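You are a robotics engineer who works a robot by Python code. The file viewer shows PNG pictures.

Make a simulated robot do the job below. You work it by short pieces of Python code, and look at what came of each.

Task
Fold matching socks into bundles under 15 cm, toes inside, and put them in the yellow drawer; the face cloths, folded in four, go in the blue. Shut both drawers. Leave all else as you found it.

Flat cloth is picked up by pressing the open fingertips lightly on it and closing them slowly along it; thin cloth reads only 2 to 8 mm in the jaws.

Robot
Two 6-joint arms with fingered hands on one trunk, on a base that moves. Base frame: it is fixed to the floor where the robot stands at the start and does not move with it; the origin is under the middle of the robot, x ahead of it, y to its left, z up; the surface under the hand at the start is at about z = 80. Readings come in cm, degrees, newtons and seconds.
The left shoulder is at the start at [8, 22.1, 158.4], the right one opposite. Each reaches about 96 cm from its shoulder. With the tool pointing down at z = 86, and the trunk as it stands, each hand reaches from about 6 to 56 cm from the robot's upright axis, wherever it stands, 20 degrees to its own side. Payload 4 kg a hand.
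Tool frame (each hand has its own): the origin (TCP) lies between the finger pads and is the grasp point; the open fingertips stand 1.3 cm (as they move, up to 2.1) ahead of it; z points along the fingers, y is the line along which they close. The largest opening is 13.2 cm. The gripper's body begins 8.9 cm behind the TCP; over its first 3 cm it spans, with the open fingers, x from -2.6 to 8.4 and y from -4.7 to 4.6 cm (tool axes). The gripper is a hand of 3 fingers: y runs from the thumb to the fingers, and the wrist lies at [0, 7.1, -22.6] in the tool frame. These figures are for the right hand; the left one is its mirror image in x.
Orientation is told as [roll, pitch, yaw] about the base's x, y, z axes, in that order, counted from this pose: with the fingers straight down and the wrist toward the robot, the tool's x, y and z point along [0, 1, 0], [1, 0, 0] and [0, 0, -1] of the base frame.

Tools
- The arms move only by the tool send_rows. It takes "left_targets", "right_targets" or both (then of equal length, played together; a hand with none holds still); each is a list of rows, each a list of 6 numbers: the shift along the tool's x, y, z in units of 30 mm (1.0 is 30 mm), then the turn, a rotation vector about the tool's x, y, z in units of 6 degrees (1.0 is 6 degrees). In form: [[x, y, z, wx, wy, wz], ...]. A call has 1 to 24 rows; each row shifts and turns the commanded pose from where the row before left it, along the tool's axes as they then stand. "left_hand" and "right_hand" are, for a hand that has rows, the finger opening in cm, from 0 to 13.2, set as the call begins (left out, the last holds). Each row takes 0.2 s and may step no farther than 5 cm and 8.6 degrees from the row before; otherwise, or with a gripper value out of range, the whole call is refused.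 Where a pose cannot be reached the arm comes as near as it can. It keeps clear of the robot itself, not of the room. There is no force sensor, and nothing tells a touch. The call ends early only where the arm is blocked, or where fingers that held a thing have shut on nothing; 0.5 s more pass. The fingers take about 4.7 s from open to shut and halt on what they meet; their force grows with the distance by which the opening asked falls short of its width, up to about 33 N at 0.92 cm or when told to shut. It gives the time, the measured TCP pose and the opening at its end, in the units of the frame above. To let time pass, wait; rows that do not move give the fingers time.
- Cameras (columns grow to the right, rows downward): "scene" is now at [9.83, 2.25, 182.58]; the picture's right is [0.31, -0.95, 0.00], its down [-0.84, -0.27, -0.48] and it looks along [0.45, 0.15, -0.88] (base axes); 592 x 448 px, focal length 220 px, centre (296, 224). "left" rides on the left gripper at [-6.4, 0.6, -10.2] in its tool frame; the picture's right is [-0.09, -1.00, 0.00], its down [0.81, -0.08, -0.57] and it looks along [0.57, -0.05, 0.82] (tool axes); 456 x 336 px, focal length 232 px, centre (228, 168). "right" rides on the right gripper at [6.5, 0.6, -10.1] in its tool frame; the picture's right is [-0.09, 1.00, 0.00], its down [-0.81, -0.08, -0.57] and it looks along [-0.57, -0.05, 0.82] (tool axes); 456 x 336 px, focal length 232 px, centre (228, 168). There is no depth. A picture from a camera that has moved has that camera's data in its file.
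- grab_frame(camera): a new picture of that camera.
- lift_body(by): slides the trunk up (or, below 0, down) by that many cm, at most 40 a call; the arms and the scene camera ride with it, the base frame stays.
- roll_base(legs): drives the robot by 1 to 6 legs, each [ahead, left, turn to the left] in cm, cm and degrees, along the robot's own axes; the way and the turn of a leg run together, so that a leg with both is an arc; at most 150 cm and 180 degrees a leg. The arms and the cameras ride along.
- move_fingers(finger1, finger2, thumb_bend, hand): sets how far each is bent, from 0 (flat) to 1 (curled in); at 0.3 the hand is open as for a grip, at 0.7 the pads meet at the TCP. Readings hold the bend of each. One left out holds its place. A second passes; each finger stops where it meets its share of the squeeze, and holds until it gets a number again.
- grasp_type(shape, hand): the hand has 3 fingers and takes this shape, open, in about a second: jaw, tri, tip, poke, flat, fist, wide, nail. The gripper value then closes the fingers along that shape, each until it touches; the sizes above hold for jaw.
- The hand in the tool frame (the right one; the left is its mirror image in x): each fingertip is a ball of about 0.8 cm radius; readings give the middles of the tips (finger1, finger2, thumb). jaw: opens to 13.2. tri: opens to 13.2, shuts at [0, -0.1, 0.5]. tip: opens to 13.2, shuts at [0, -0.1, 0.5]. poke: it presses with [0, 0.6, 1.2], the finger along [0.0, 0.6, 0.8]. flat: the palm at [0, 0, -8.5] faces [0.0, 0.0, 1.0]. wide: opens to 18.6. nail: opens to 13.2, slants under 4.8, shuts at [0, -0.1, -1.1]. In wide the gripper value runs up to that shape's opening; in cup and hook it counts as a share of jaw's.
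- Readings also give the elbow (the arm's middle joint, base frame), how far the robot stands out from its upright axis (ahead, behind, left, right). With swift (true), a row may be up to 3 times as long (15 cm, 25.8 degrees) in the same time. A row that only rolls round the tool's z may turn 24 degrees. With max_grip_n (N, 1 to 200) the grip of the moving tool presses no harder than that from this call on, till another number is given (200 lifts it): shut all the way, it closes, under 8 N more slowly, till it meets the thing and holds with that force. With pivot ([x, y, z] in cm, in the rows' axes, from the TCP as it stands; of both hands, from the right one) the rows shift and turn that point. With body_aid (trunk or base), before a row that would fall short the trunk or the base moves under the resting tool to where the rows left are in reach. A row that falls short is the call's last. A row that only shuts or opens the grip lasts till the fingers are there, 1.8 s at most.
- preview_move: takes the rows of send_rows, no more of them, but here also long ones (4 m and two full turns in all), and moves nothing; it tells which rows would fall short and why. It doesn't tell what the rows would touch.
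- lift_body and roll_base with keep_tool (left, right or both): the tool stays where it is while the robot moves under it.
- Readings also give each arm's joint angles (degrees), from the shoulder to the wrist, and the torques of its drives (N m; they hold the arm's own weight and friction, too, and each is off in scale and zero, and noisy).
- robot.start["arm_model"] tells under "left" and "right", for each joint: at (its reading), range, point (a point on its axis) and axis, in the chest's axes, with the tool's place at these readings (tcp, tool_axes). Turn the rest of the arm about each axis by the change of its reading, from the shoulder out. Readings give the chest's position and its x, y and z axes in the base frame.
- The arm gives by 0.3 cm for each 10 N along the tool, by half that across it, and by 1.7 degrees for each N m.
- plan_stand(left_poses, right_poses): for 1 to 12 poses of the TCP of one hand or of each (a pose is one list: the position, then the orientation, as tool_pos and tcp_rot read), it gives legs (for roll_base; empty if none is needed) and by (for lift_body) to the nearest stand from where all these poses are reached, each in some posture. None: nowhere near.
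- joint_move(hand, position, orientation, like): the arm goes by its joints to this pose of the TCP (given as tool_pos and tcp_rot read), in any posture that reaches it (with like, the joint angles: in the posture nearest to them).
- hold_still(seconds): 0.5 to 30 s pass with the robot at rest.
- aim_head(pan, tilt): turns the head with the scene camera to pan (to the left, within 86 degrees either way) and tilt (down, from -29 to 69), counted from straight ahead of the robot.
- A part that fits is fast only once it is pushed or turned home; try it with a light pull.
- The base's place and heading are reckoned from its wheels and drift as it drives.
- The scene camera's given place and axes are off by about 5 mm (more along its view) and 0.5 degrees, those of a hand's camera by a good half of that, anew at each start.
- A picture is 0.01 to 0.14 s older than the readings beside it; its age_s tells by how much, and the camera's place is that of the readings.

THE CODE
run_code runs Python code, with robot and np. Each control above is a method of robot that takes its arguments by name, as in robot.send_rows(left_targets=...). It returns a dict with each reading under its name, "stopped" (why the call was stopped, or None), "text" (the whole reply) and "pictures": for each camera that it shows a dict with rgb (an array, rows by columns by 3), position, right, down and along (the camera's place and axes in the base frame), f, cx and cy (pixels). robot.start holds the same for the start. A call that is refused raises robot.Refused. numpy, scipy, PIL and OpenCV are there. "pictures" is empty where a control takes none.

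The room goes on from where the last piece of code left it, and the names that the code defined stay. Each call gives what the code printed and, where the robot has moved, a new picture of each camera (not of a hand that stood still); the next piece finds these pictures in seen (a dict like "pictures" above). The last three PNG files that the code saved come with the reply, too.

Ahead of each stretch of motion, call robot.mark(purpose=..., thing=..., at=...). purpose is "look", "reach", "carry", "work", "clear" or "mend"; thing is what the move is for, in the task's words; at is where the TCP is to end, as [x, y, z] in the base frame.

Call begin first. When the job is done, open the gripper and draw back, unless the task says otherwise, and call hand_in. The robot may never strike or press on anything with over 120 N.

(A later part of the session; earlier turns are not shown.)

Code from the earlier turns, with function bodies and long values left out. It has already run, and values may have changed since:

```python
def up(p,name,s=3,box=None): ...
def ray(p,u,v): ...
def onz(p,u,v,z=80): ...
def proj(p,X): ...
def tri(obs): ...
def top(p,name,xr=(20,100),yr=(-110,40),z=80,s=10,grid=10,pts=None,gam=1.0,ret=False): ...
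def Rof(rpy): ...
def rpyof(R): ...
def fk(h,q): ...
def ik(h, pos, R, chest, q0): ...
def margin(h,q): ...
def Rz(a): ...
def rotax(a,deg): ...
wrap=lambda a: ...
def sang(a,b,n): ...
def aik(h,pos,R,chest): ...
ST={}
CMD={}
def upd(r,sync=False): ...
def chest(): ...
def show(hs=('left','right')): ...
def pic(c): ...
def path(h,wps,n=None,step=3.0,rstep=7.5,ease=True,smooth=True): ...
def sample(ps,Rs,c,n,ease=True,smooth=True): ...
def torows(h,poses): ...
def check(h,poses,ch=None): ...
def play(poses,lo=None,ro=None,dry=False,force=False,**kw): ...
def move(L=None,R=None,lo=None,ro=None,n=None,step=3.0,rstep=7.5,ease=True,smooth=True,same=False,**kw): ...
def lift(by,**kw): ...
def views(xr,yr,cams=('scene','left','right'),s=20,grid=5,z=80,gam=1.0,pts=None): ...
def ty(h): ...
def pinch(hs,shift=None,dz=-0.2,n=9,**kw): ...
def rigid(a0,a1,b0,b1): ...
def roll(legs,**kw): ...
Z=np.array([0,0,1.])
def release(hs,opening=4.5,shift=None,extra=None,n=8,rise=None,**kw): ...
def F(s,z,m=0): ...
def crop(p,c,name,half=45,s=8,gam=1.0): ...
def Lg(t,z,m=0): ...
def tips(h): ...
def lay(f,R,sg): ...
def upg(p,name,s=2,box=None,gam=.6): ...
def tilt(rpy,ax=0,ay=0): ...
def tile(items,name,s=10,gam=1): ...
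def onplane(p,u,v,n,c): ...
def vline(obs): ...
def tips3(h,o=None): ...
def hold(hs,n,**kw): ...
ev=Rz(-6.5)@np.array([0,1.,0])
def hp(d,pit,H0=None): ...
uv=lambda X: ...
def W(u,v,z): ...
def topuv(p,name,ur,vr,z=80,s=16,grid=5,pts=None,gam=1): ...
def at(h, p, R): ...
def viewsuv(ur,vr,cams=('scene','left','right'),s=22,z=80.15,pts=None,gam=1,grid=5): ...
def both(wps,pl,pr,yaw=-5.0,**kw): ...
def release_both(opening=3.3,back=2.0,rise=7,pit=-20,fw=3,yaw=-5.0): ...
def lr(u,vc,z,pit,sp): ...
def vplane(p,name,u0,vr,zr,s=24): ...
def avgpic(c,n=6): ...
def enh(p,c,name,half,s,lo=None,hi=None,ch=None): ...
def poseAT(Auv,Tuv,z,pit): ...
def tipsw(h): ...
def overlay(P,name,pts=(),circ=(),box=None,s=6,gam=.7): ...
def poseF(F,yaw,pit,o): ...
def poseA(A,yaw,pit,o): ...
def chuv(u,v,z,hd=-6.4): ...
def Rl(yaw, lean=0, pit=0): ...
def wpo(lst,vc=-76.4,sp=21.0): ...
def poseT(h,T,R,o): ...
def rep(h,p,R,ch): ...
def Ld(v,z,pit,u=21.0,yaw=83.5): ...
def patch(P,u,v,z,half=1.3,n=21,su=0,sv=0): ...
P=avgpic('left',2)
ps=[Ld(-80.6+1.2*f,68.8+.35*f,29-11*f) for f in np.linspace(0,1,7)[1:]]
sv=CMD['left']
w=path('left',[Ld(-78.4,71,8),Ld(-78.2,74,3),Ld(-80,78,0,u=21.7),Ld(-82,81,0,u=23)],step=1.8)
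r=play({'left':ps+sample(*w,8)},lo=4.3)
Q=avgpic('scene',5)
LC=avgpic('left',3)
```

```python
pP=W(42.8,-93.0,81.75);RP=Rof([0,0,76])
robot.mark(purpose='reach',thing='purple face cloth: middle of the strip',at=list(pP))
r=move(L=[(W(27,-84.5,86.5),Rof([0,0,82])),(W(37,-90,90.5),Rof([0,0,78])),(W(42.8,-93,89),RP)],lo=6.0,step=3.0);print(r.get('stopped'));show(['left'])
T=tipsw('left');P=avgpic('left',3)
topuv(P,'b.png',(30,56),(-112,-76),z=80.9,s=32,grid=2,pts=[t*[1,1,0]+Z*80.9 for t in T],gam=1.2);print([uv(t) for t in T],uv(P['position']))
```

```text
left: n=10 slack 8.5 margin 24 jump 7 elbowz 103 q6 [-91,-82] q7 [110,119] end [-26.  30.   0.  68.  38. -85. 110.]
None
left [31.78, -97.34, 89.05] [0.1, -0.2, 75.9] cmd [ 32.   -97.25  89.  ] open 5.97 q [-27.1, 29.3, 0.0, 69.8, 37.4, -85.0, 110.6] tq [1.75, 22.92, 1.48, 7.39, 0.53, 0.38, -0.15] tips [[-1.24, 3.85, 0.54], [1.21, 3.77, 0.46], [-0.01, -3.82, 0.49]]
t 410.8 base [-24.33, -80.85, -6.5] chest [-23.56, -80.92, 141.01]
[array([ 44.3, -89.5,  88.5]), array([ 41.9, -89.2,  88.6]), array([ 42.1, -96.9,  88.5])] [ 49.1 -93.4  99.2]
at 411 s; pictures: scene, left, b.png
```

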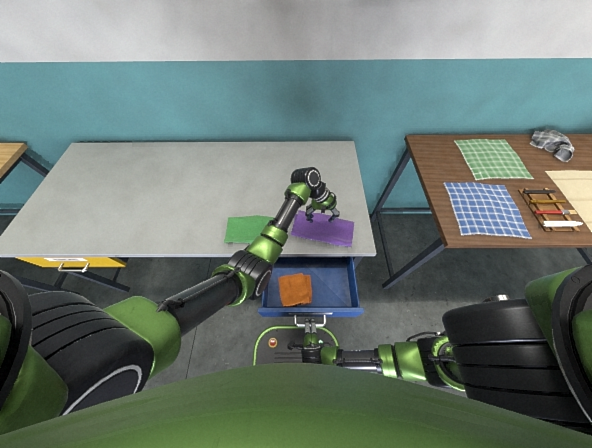

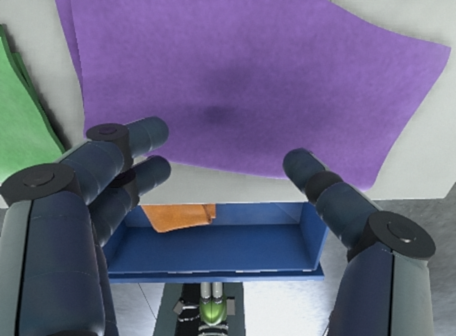

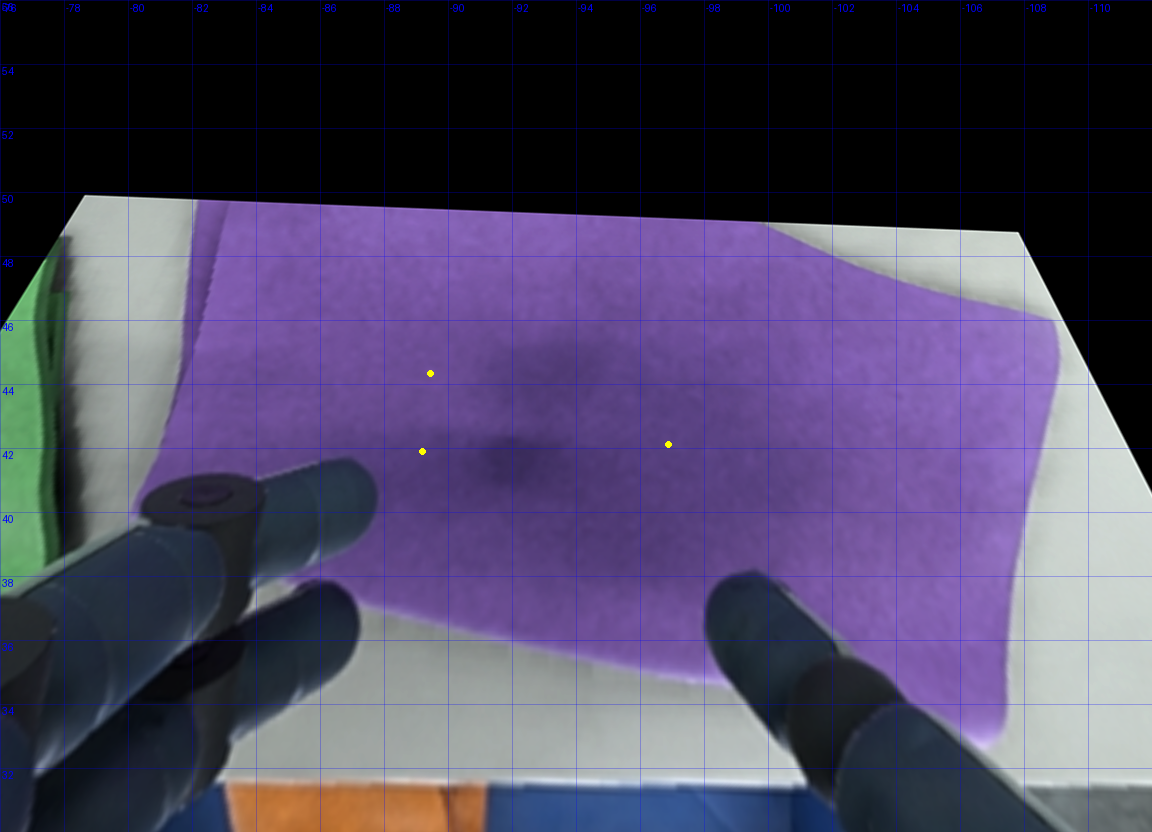

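```python
pP=W(43.15,-93.25,81.75)
r=move(L=[(pP,RP)],n=6)
robot.mark(purpose='work',thing='purple face cloth: pinch the middle',at=list(pP))
r=pinch(['left'],dz=-0.1,n=12);print(r.get('stopped'));show(['left'])
P=avgpic('left',2);overlay(P,'a.png',s=3,gam=.9)
```

```text
left: n=6 slack 4.6 margin 31 jump 3 elbowz 110 q6 [-84,-74] q7 [101,109] end [-26.  31.   0.  53.  39. -74. 101.]
  left: n=12 slack 4.5 margin 41 jump 0 elbowz 111 q6 [-74,-74] q7 [101,101] end [-26.  32.   0.  53.  39. -74. 101.]
None
left [32.22, -97.66, 81.93] [-0.1, -0.2, 75.9] cmd [ 32.32 -97.54  81.65] open 0.7 q [-27.1, 31.3, 0.0, 54.6, 38.8, -74.4, 102.2] tq [1.39, 19.5, 1.35, 5.71, 0.26, 0.16, -0.06] tips [[-1.14, 0.94, 0.55], [1.24, 0.79, 0.47], [-0.05, -1.0, 0.09]]
t 417.9 base [-24.33, -80.85, -6.5] chest [-23.62, -80.9, 141.01]
at 418 s; pictures: scene, left, a.png
```

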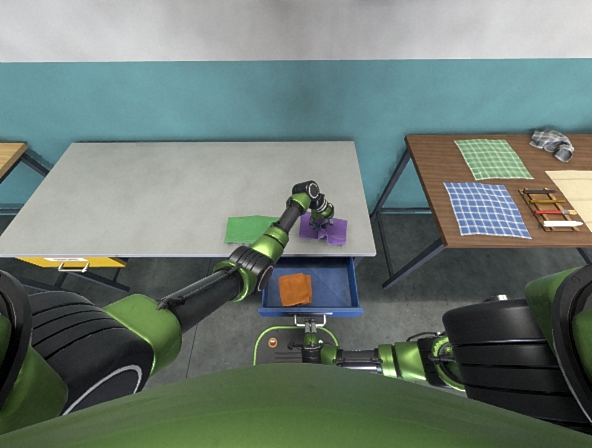

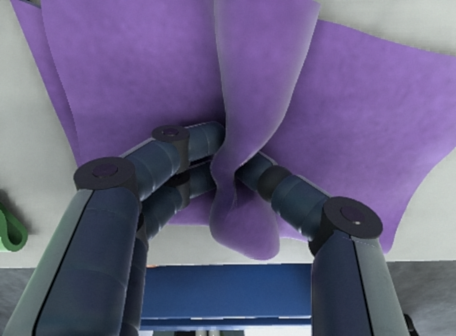

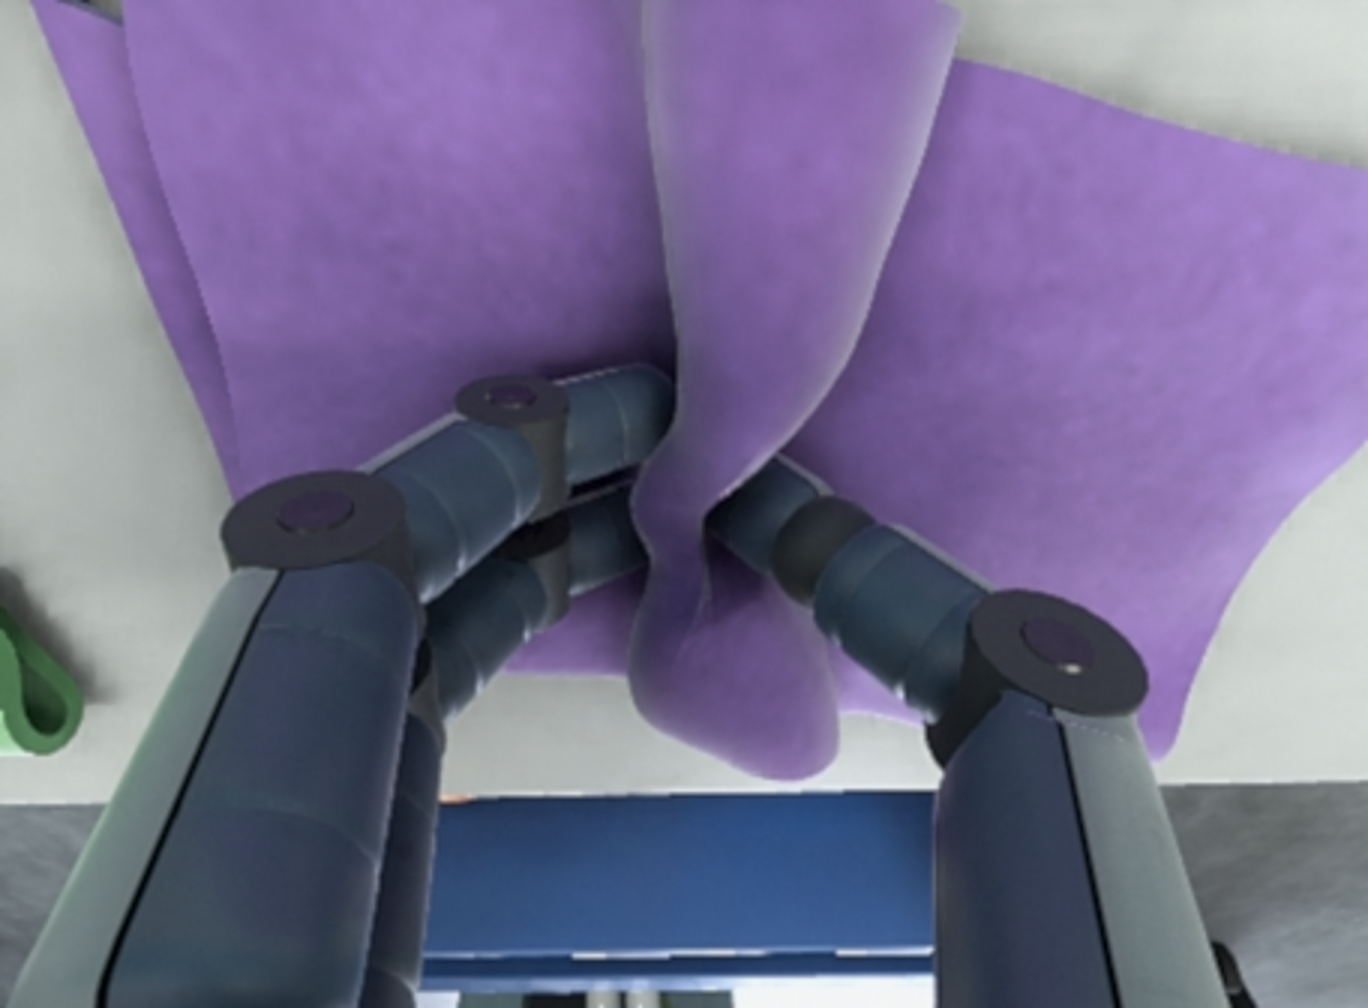

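```python
robot.mark(purpose='carry',thing='purple face cloth, folded in four, into the blue drawer',at=list(W(21,-98,68.8)))
r=move(L=[(pP+Z*5,RP),(pP+Z*10.5,Rl(76.5,2)),(W(41.5,-92,96),Rl(78,5))],step=1.35);print(r.get('stopped'))
P=pic('left');overlay(P,'a.png',s=2,gam=.9)
assert ST['left_opening']>.35
r=move(L=[(W(33,-86.5,96),Rof([-4,-3,81])),(W(23,-80,93.5),Rof([-1,-11,83])),Ld(-78.7,88,-21,u=21.3)],step=2.4);print(r.get('stopped'));show(['left'])
P=avgpic('left',2);overlay(P,'b.png',s=3,gam=.9)
Q=avgpic('scene',5);topuv(Q,'c.png',(8,36),(-110,-62),z=76,s=24,gam=.7,grid=2)
```

```text
left: n=13 slack 4.9 margin 24 jump 4 elbowz 109 q6 [-91,-75] q7 [102,117] end [-27.  25.   0.  87.  35. -91. 117.]
None
  left: n=13 slack 16.1 margin 12 jump 5 elbowz 103 q6 [-103,-92] q7 [118,128] end [-34.  -5.   0. 115.  16. -99. 128.]
None
left [12.1, -80.65, 88.06] [0.0, -21.0, 83.4] cmd [ 12.25 -80.61  88.  ] open 0.7 q [-35.2, -5.2, 0.0, 115.6, 15.7, -98.9, 128.8] tq [1.21, 8.22, 1.65, 7.08, -0.05, 0.32, -0.14] tips [[-1.14, 0.94, 0.55], [1.24, 0.79, 0.47], [0.0, -0.96, 0.1]]
t 425.3 base [-24.33, -80.85, -6.5] chest [-23.68, -80.86, 141.01]
at 426 s; pictures: scene, left, a.png, b.png, c.png
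```

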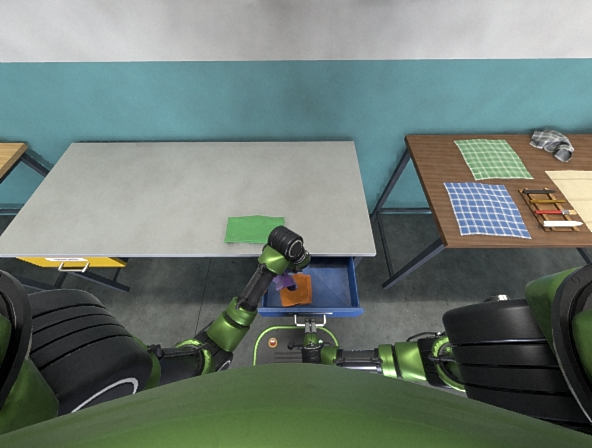

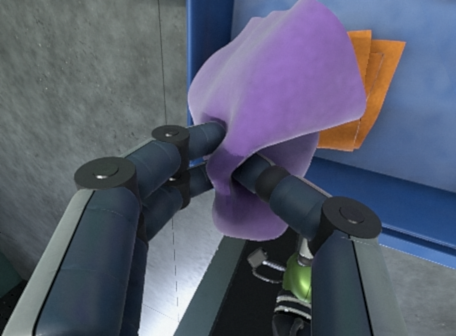

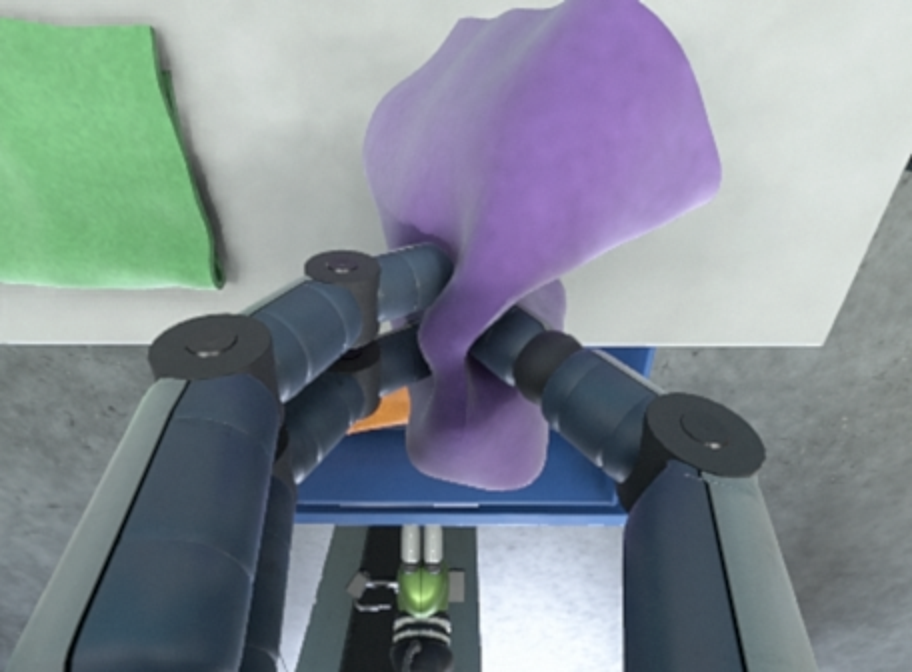

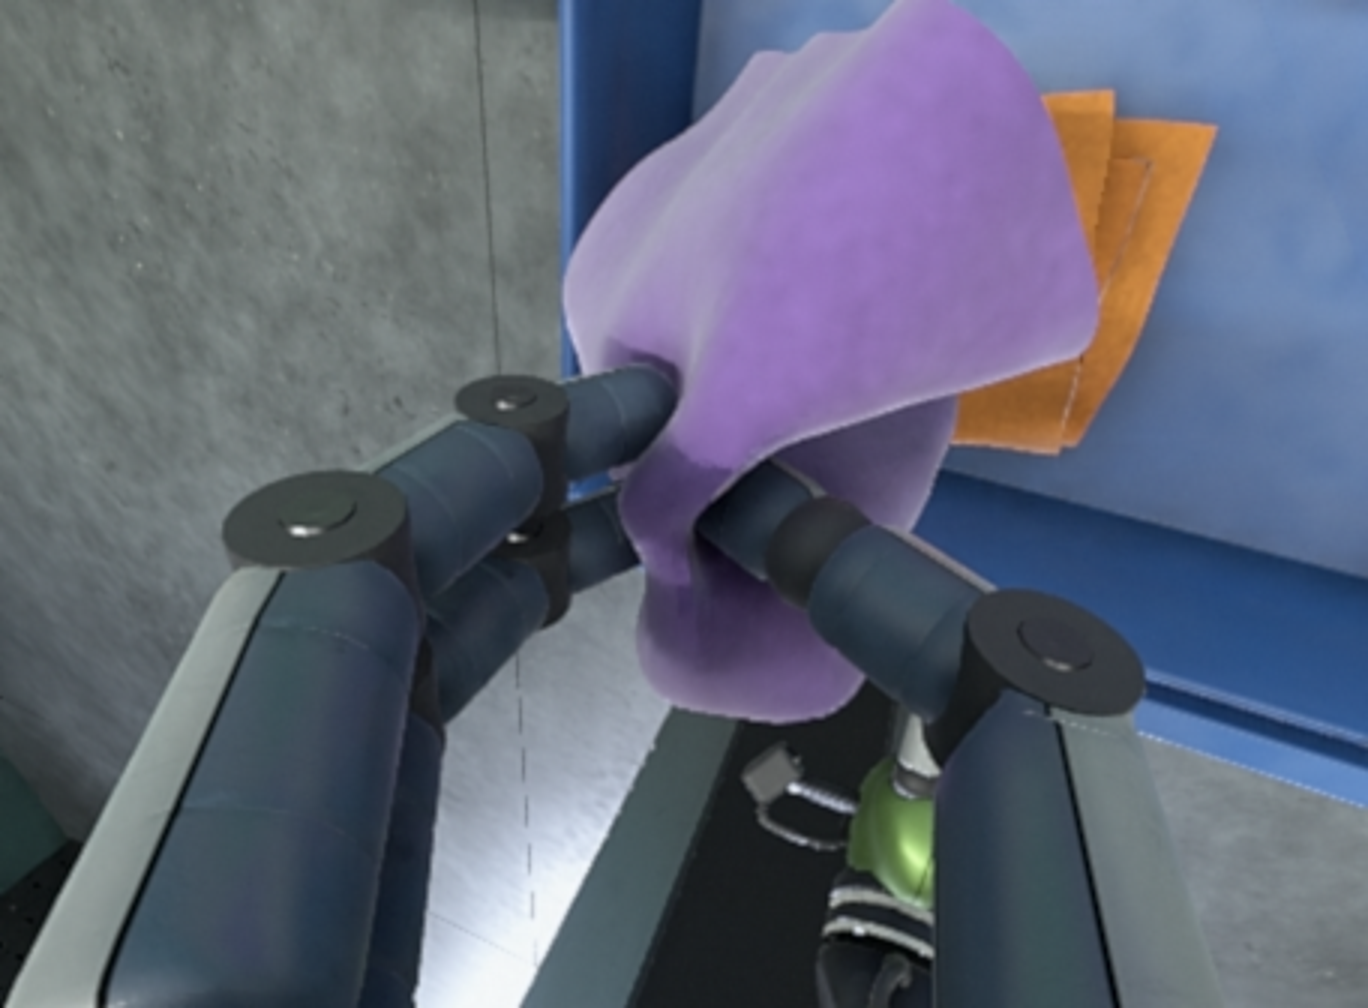

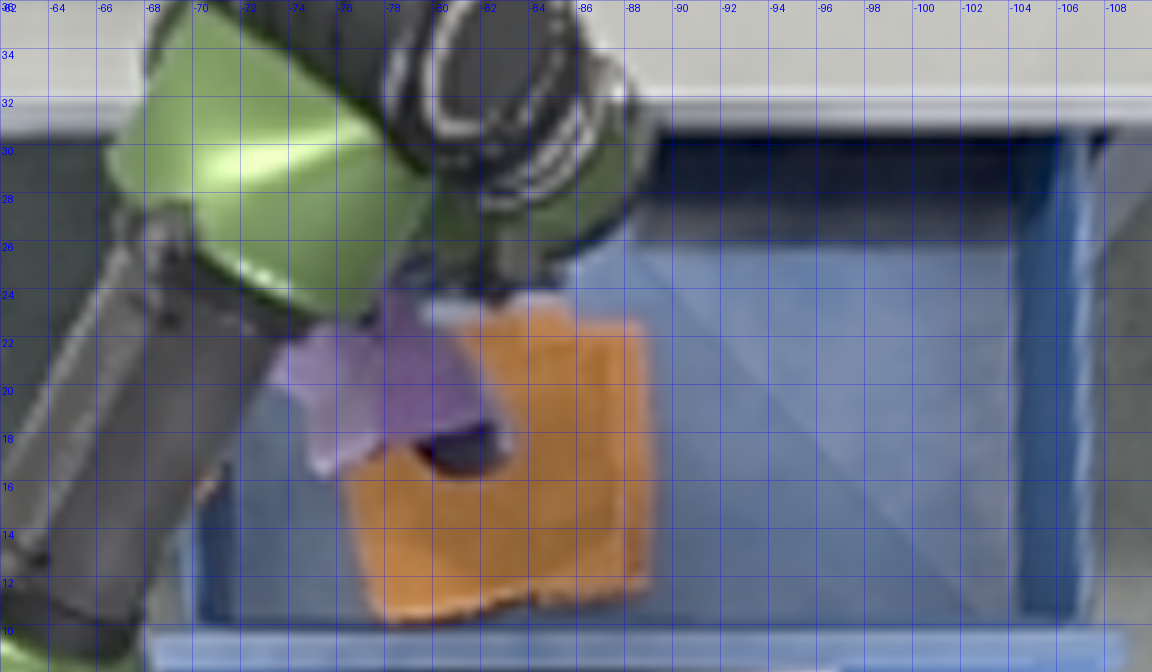

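```python
r=move(L=[Ld(-79,83.5,-28,u=20.8),Ld(-80.5,79.8,-34,u=20.7),Ld(-86,77.2,-38,u=20.7),Ld(-91.5,74.4,-38,u=20.7)],step=1.55);print(r.get('stopped'));show(['left'])
Q=avgpic('scene',5);topuv(Q,'a.png',(8,36),(-110,-66),z=67,s=26,gam=.7,grid=2)
LC=avgpic('left',2);overlay(LC,'b.png',s=3,gam=.9);topuv(LC,'c.png',(10,32),(-102,-72),z=66.6,s=36,grid=2,gam=1)
```

```text
left: n=15 slack 7.0 margin 17 jump 4 elbowz 103 q6 [-98,-78] q7 [129,144] end [-55.  17.   0.  63.   1. -78. 144.]
None
left [10.08, -93.27, 74.41] [0.1, -37.9, 83.4] cmd [ 10.21 -93.26  74.4 ] open 0.7 q [-55.3, 16.6, 0.0, 63.7, 1.2, -78.5, 144.8] tq [1.11, 17.7, 1.38, 6.66, -0.05, 0.09, -0.08] tips [[-1.14, 0.94, 0.55], [1.24, 0.79, 0.47], [0.03, -0.8, 0.12]]
t 429.0 base [-24.33, -80.85, -6.5] chest [-23.66, -80.94, 141.01]
at 429 s; pictures: scene, left, a.png, b.png, c.png
```

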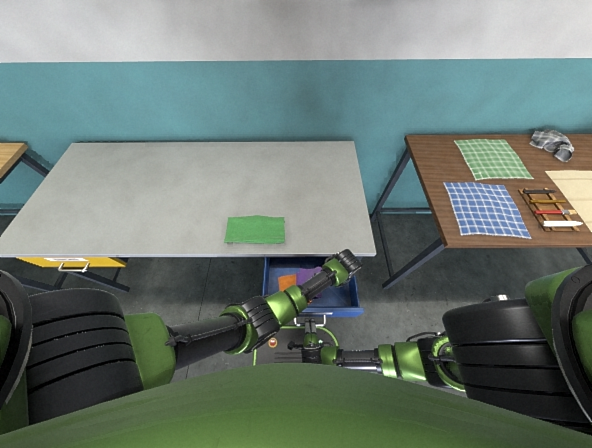

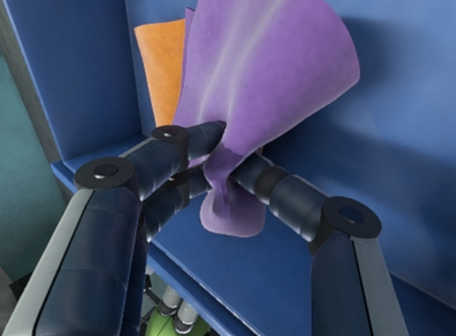

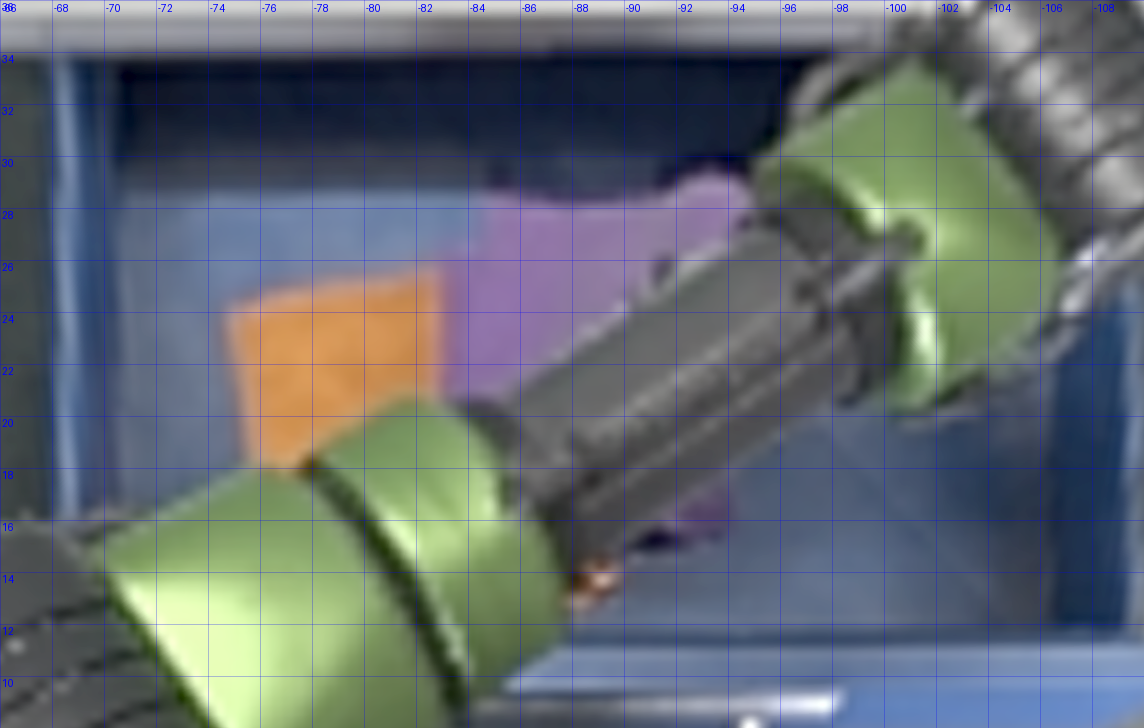

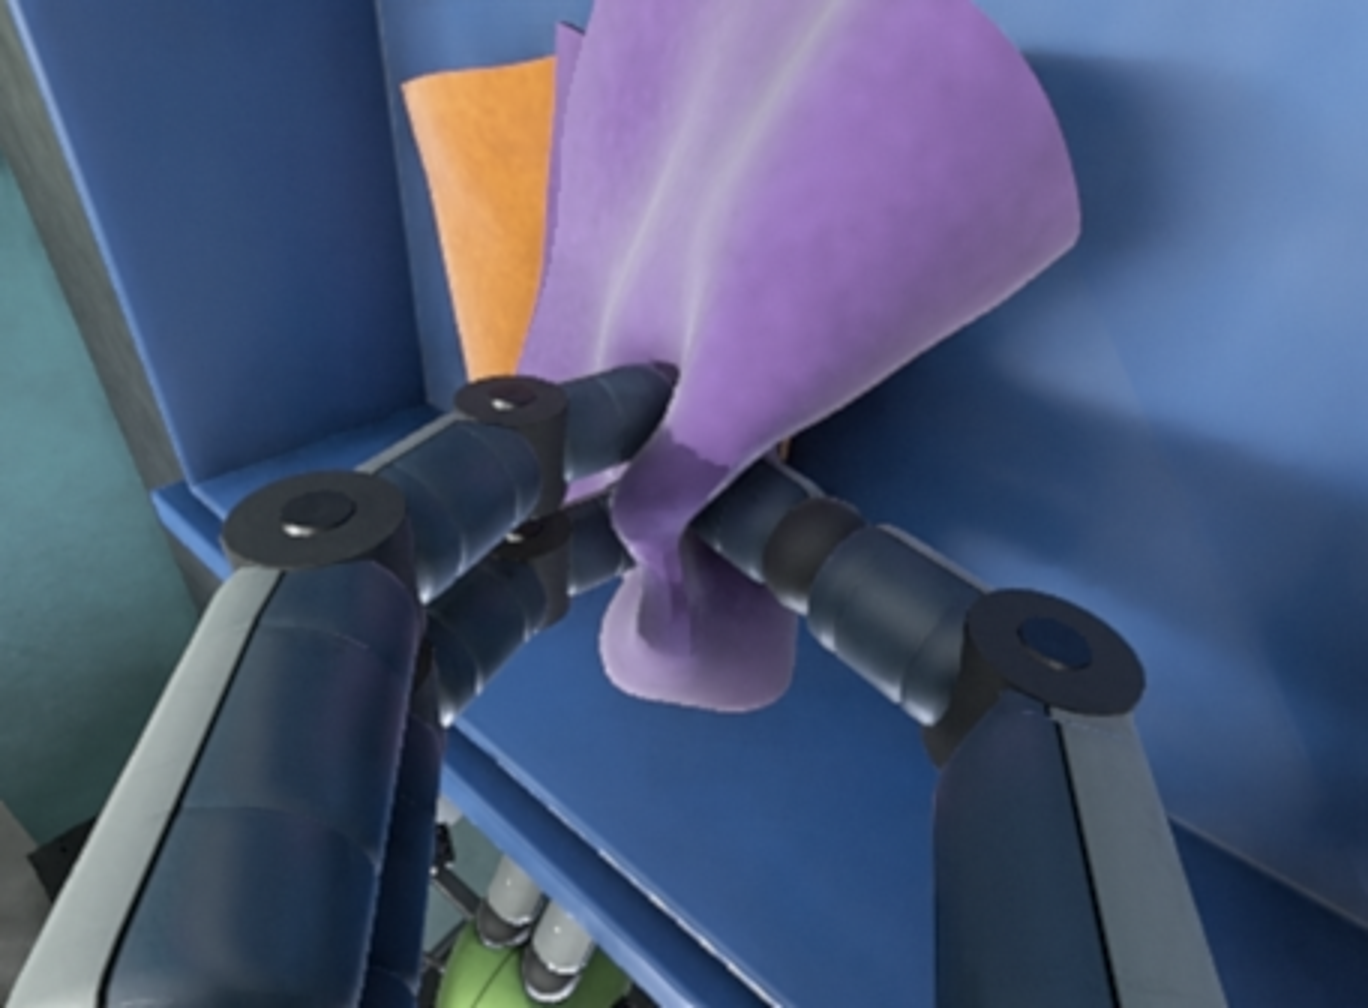

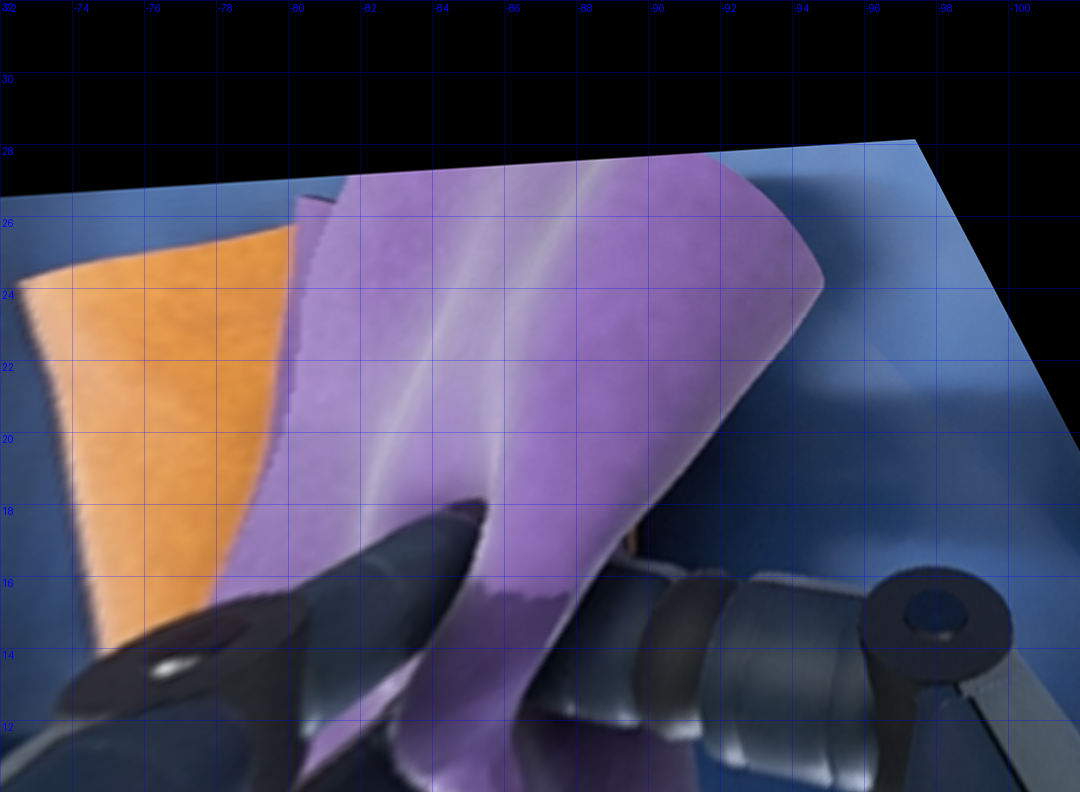

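```python
import inspect
show(['left'])
print(uv(CMD['left'][0]), CMD['left'][0])
print(ST.keys())
```

```text
left [10.08, -93.27, 74.41] [0.1, -37.9, 83.4] cmd [ 10.21 -93.26  74.4 ] open 0.7 q [-55.3, 16.6, 0.0, 63.7, 1.2, -78.5, 144.8] tq [1.11, 17.7, 1.38, 6.66, -0.05, 0.09, -0.08] tips [[-1.14, 0.94, 0.55], [1.24, 0.79, 0.47], [0.03, -0.8, 0.12]]
t 429.0 base [-24.33, -80.85, -6.5] chest [-23.66, -80.94, 141.01]
[ 20.7 -91.5  74.4] [ 10.20884335 -93.25513132  74.4       ]
dict_keys(['stopped', 'time', 'left_tool_pos', 'left_tcp_rot', 'left_opening', 'left_shape', 'left_bend', 'left_fingertips', 'left_joint angles', 'left_joint torques', 'left_elbow', 'right_tool_pos', 'right_tcp_rot', 'right_opening', 'right_shape', 'right_bend', 'right_fingertips', 'right_joint angles', 'right_joint torques', 'right_elbow', 'trunk travel left (down, up)', 'robot x, y, heading', 'stands out', 'chest position', 'chest axes', 'head pan, tilt', "left joints allow a turn about the tool's z of", "right joints allow a turn about the tool's z of", 'stopped in row 5 (left hand)'])
at 429 s; pictures: none, as the robot has not moved
```

```python
Ps=avgpic('scene',4); Pl=avgpic('left',4)
overlay(Ps,'s.png',box=(150,120,450,380),s=3)
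overlay(Pl,'l.png',box=(0,0,456,336),s=2)
print({k:ST[k] for k in ST if 'stopped' in k})
```

```text
{'stopped': None, 'stopped in row 5 (left hand)': 'the held thing left the tool; the commanded pose is now the measured one'}
at 429 s; pictures: s.png, l.png
```

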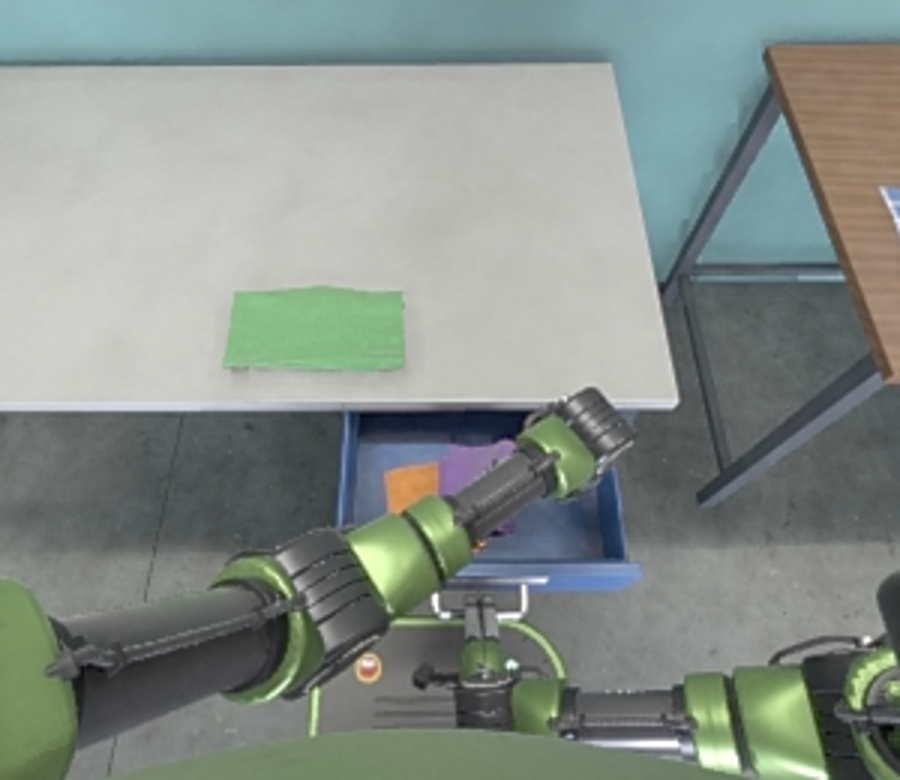

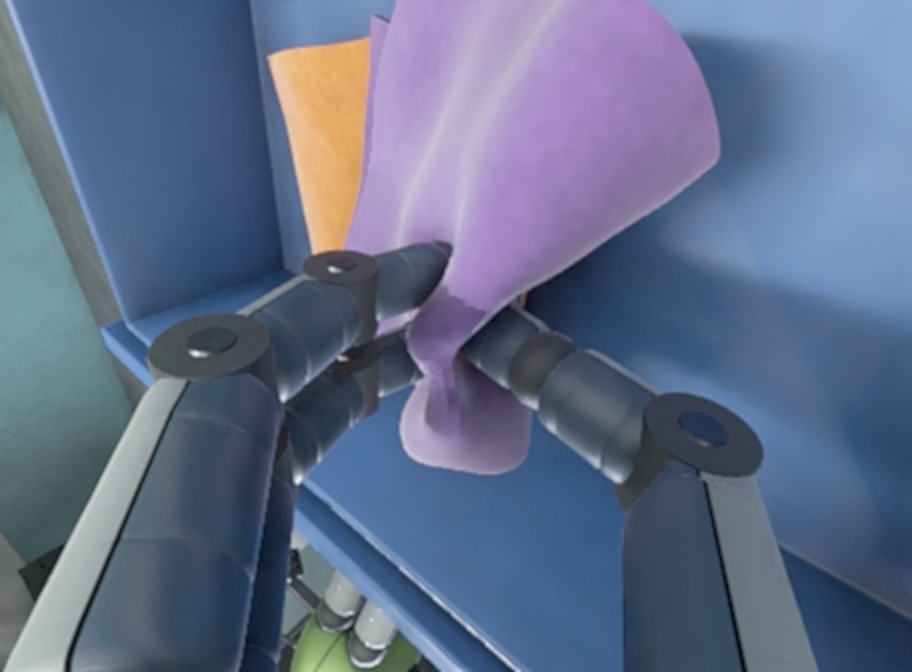

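```python
robot.mark(purpose='work',thing='purple face cloth: lay down folded in four in the blue drawer',at=[float(x) for x in Ld(-98,68.8,-20,u=20.7)[0]])
move(L=[Ld(-95.5,71.3,-30,u=20.7),Ld(-98,68.8,-20,u=20.7)],step=1.4)
show(['left'])
Ps=avgpic('scene',4); Pl=avgpic('left',4)
overlay(Ps,'s.png',box=(230,230,390,350),s=6)
overlay(Pl,'l.png',box=(0,0,456,336),s=2)
```

```text
left: n=8 slack 4.6 margin 28 jump 4 elbowz 106 q6 [-77,-56] q7 [138,144] end [-54.  18.   0.  53.  14. -56. 138.]
left [9.36, -99.77, 68.82] [-0.1, -20.1, 83.5] cmd [  9.47 -99.71  68.8 ] open 0.68 q [-54.9, 18.5, 0.0, 53.6, 13.5, -56.2, 138.6] tq [2.06, 18.15, 1.53, 6.46, 0.24, 0.44, -0.11] tips [[-1.14, 0.94, 0.55], [1.24, 0.79, 0.47], [0.03, -0.8, 0.12]]
t 431.5 base [-24.33, -80.85, -6.5] chest [-23.67, -80.93, 141.01]
at 431 s; pictures: scene, left, s.png, l.png
```

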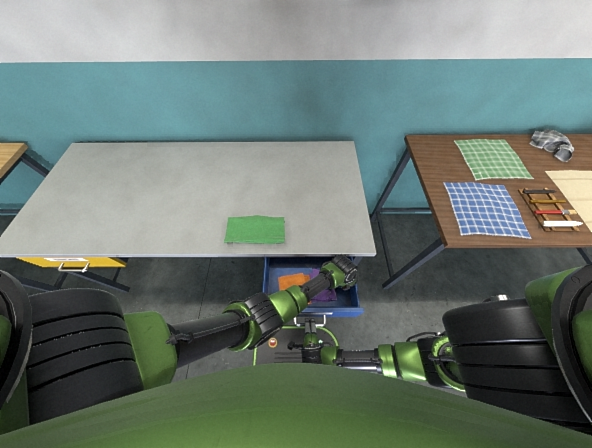

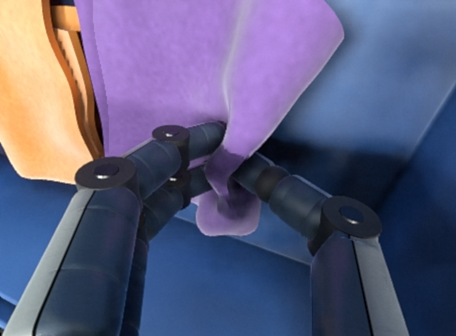

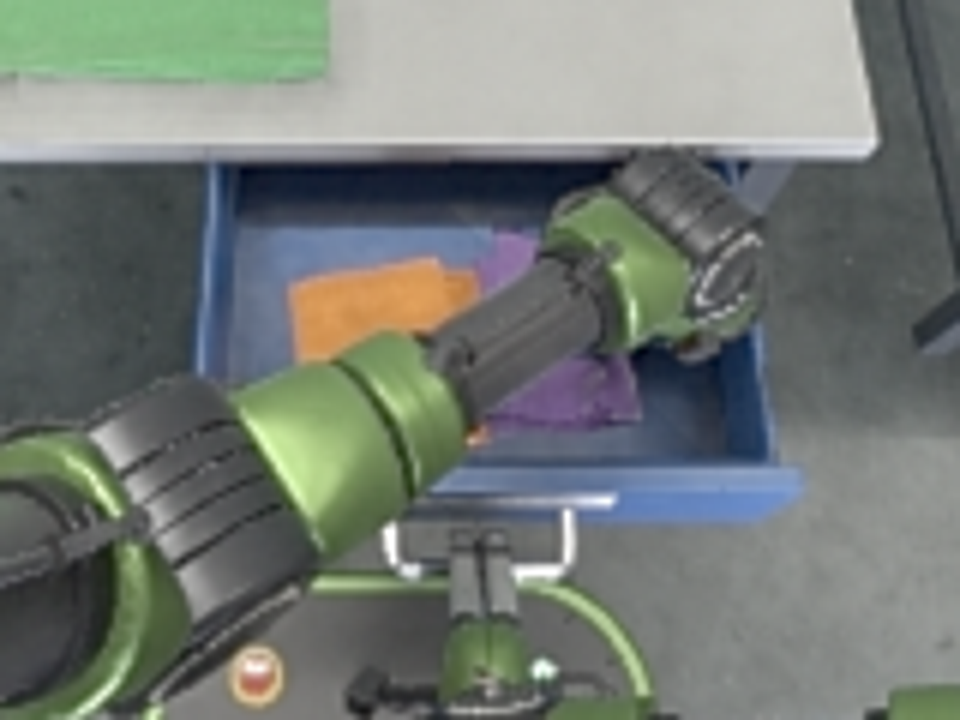

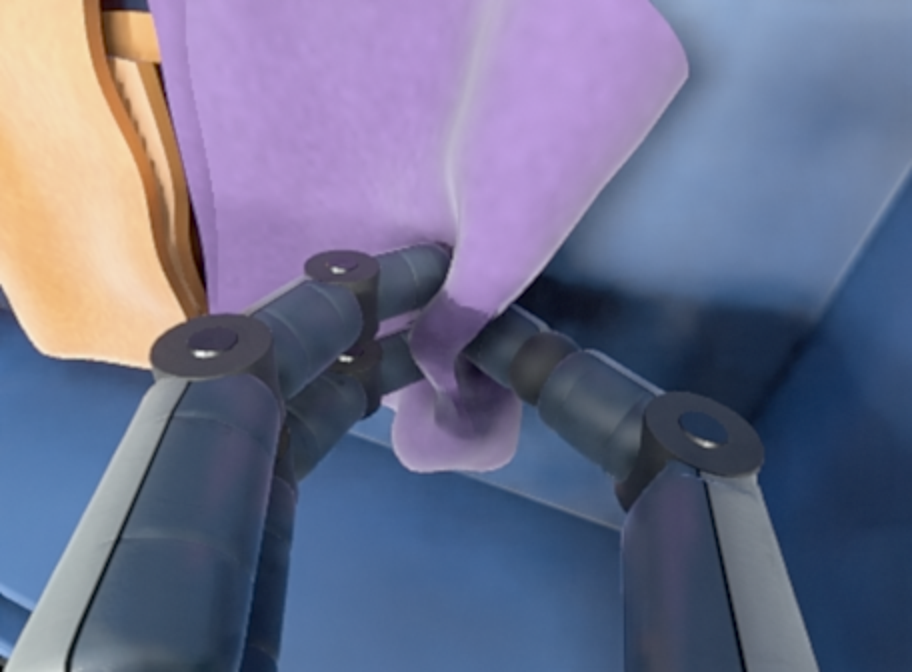

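```python
robot.mark(purpose='clear',thing='purple face cloth: let go',at=[float(x) for x in Ld(-93.5,81,0,u=23)[0]])
p,R=CMD['left']
rows=[(p+Z*0.08*(i+1)+ev*0.04*(i+1),R) for i in range(7)]
play({'left':rows},lo=4.3)
show(['left'])
Pl=avgpic('left',3); overlay(Pl,'l0.png',box=(0,0,456,336),s=2)
move(L=[Ld(-97.2,72,-16,u=20.7),Ld(-95.5,77,-8,u=21.5),Ld(-93.5,81,0,u=23)],step=1.6)
show(['left'])
Ps=avgpic('scene',4); Pl=avgpic('left',4)
overlay(Ps,'s.png',box=(230,230,390,350),s=6)
topuv(Pl,'t.png',(8,36),(-108,-70),z=66.6,s=24,grid=5)
```

```text
left: n=7 slack 4.7 margin 34 jump 0 elbowz 106 q6 [-58,-56] q7 [138,138] end [-54.  17.   0.  56.  14. -58. 138.]
left [9.36, -99.48, 69.41] [-0.1, -20.0, 83.6] cmd [  9.5  -99.44  69.36] open 4.35 q [-54.7, 17.4, 0.0, 56.4, 13.4, -57.8, 138.9] tq [2.01, 16.94, 1.38, 7.04, -0.03, 0.19, -0.03] tips [[-1.2, 2.97, 0.55], [1.21, 3.03, 0.55], [-0.09, -3.01, 0.41]]
t 434.7 base [-24.33, -80.85, -6.5] chest [-23.67, -80.94, 141.01]
  left: n=9 slack 6.3 margin 34 jump 7 elbowz 104 q6 [-71,-59] q7 [127,138] end [-40.   1.   0.  95.  31. -71. 127.]
left [12.18, -95.55, 81.03] [0.0, -0.2, 83.6] cmd [ 12.27 -95.5   81.  ] open 4.33 q [-41.3, 1.3, 0.0, 95.1, 30.7, -70.6, 127.5] tq [2.4, 11.52, 1.35, 7.96, 0.49, 0.35, -0.15] tips [[-1.2, 2.97, 0.55], [1.21, 3.03, 0.55], [-0.09, -3.01, 0.41]]
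t 436.9 base [-24.33, -80.85, -6.5] chest [-23.68, -80.87, 141.01]
at 437 s; pictures: scene, left, l0.png, s.png, t.png
```

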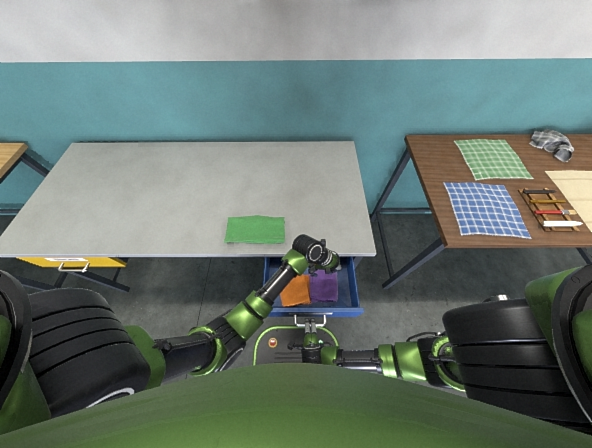

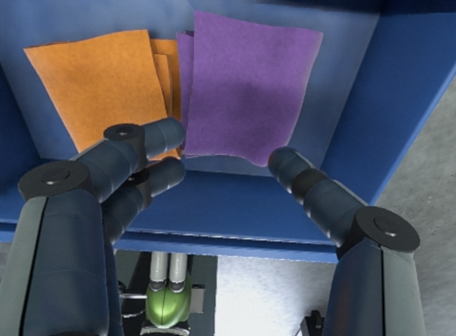

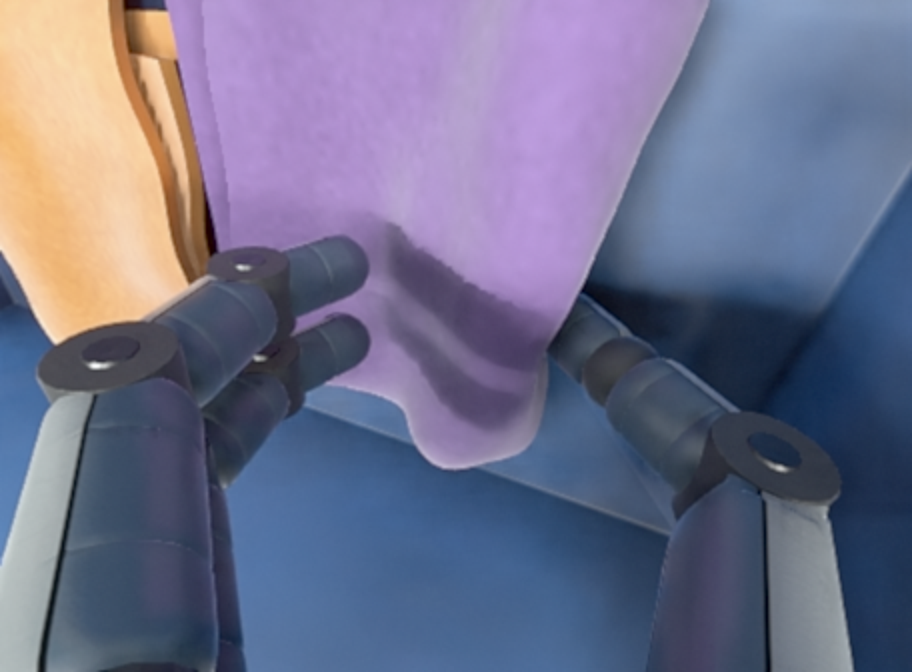

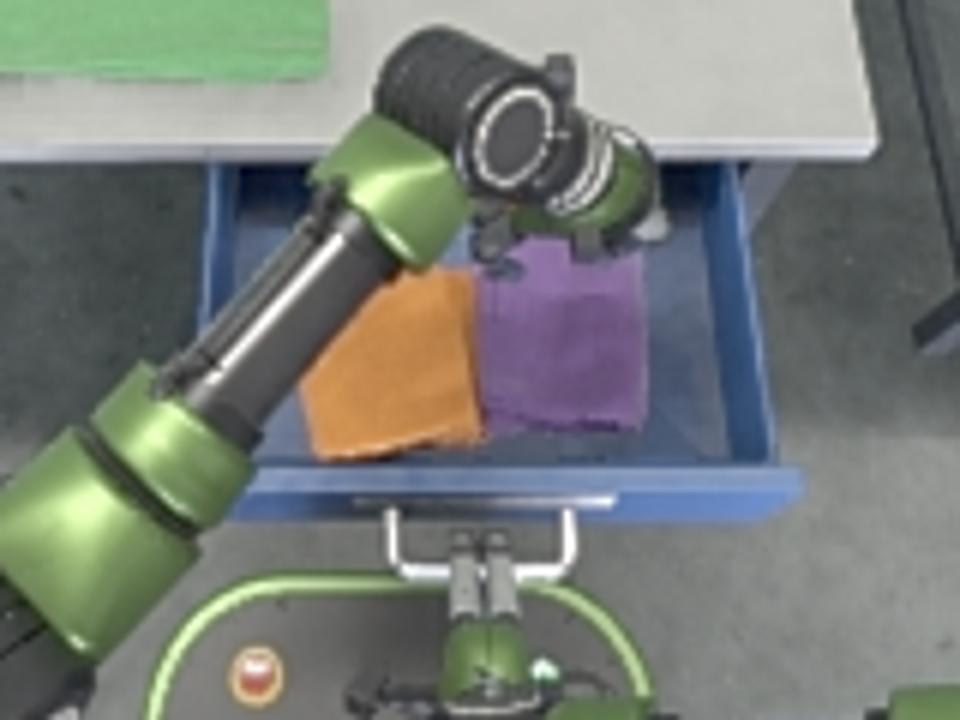

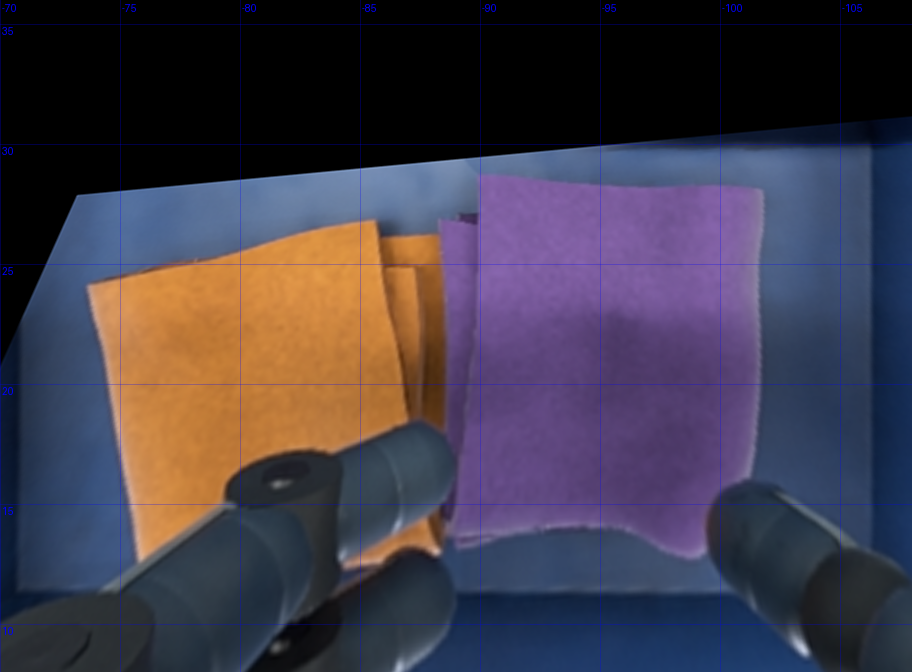

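```python
Pl=avgpic('left',8); Ps=avgpic('scene',8)
overlay(Pl,'l.png',box=(120,0,340,180),s=5,gam=0.6)
topuv(Ps,'t.png',(30,56),(-84,-46),z=80.5,s=24,grid=5)
topuv(Ps,'t2.png',(8,36),(-108,-70),z=66.6,s=24,grid=5,gam=0.7)
```

```text
at 437 s; pictures: l.png, t.png, t2.png
```

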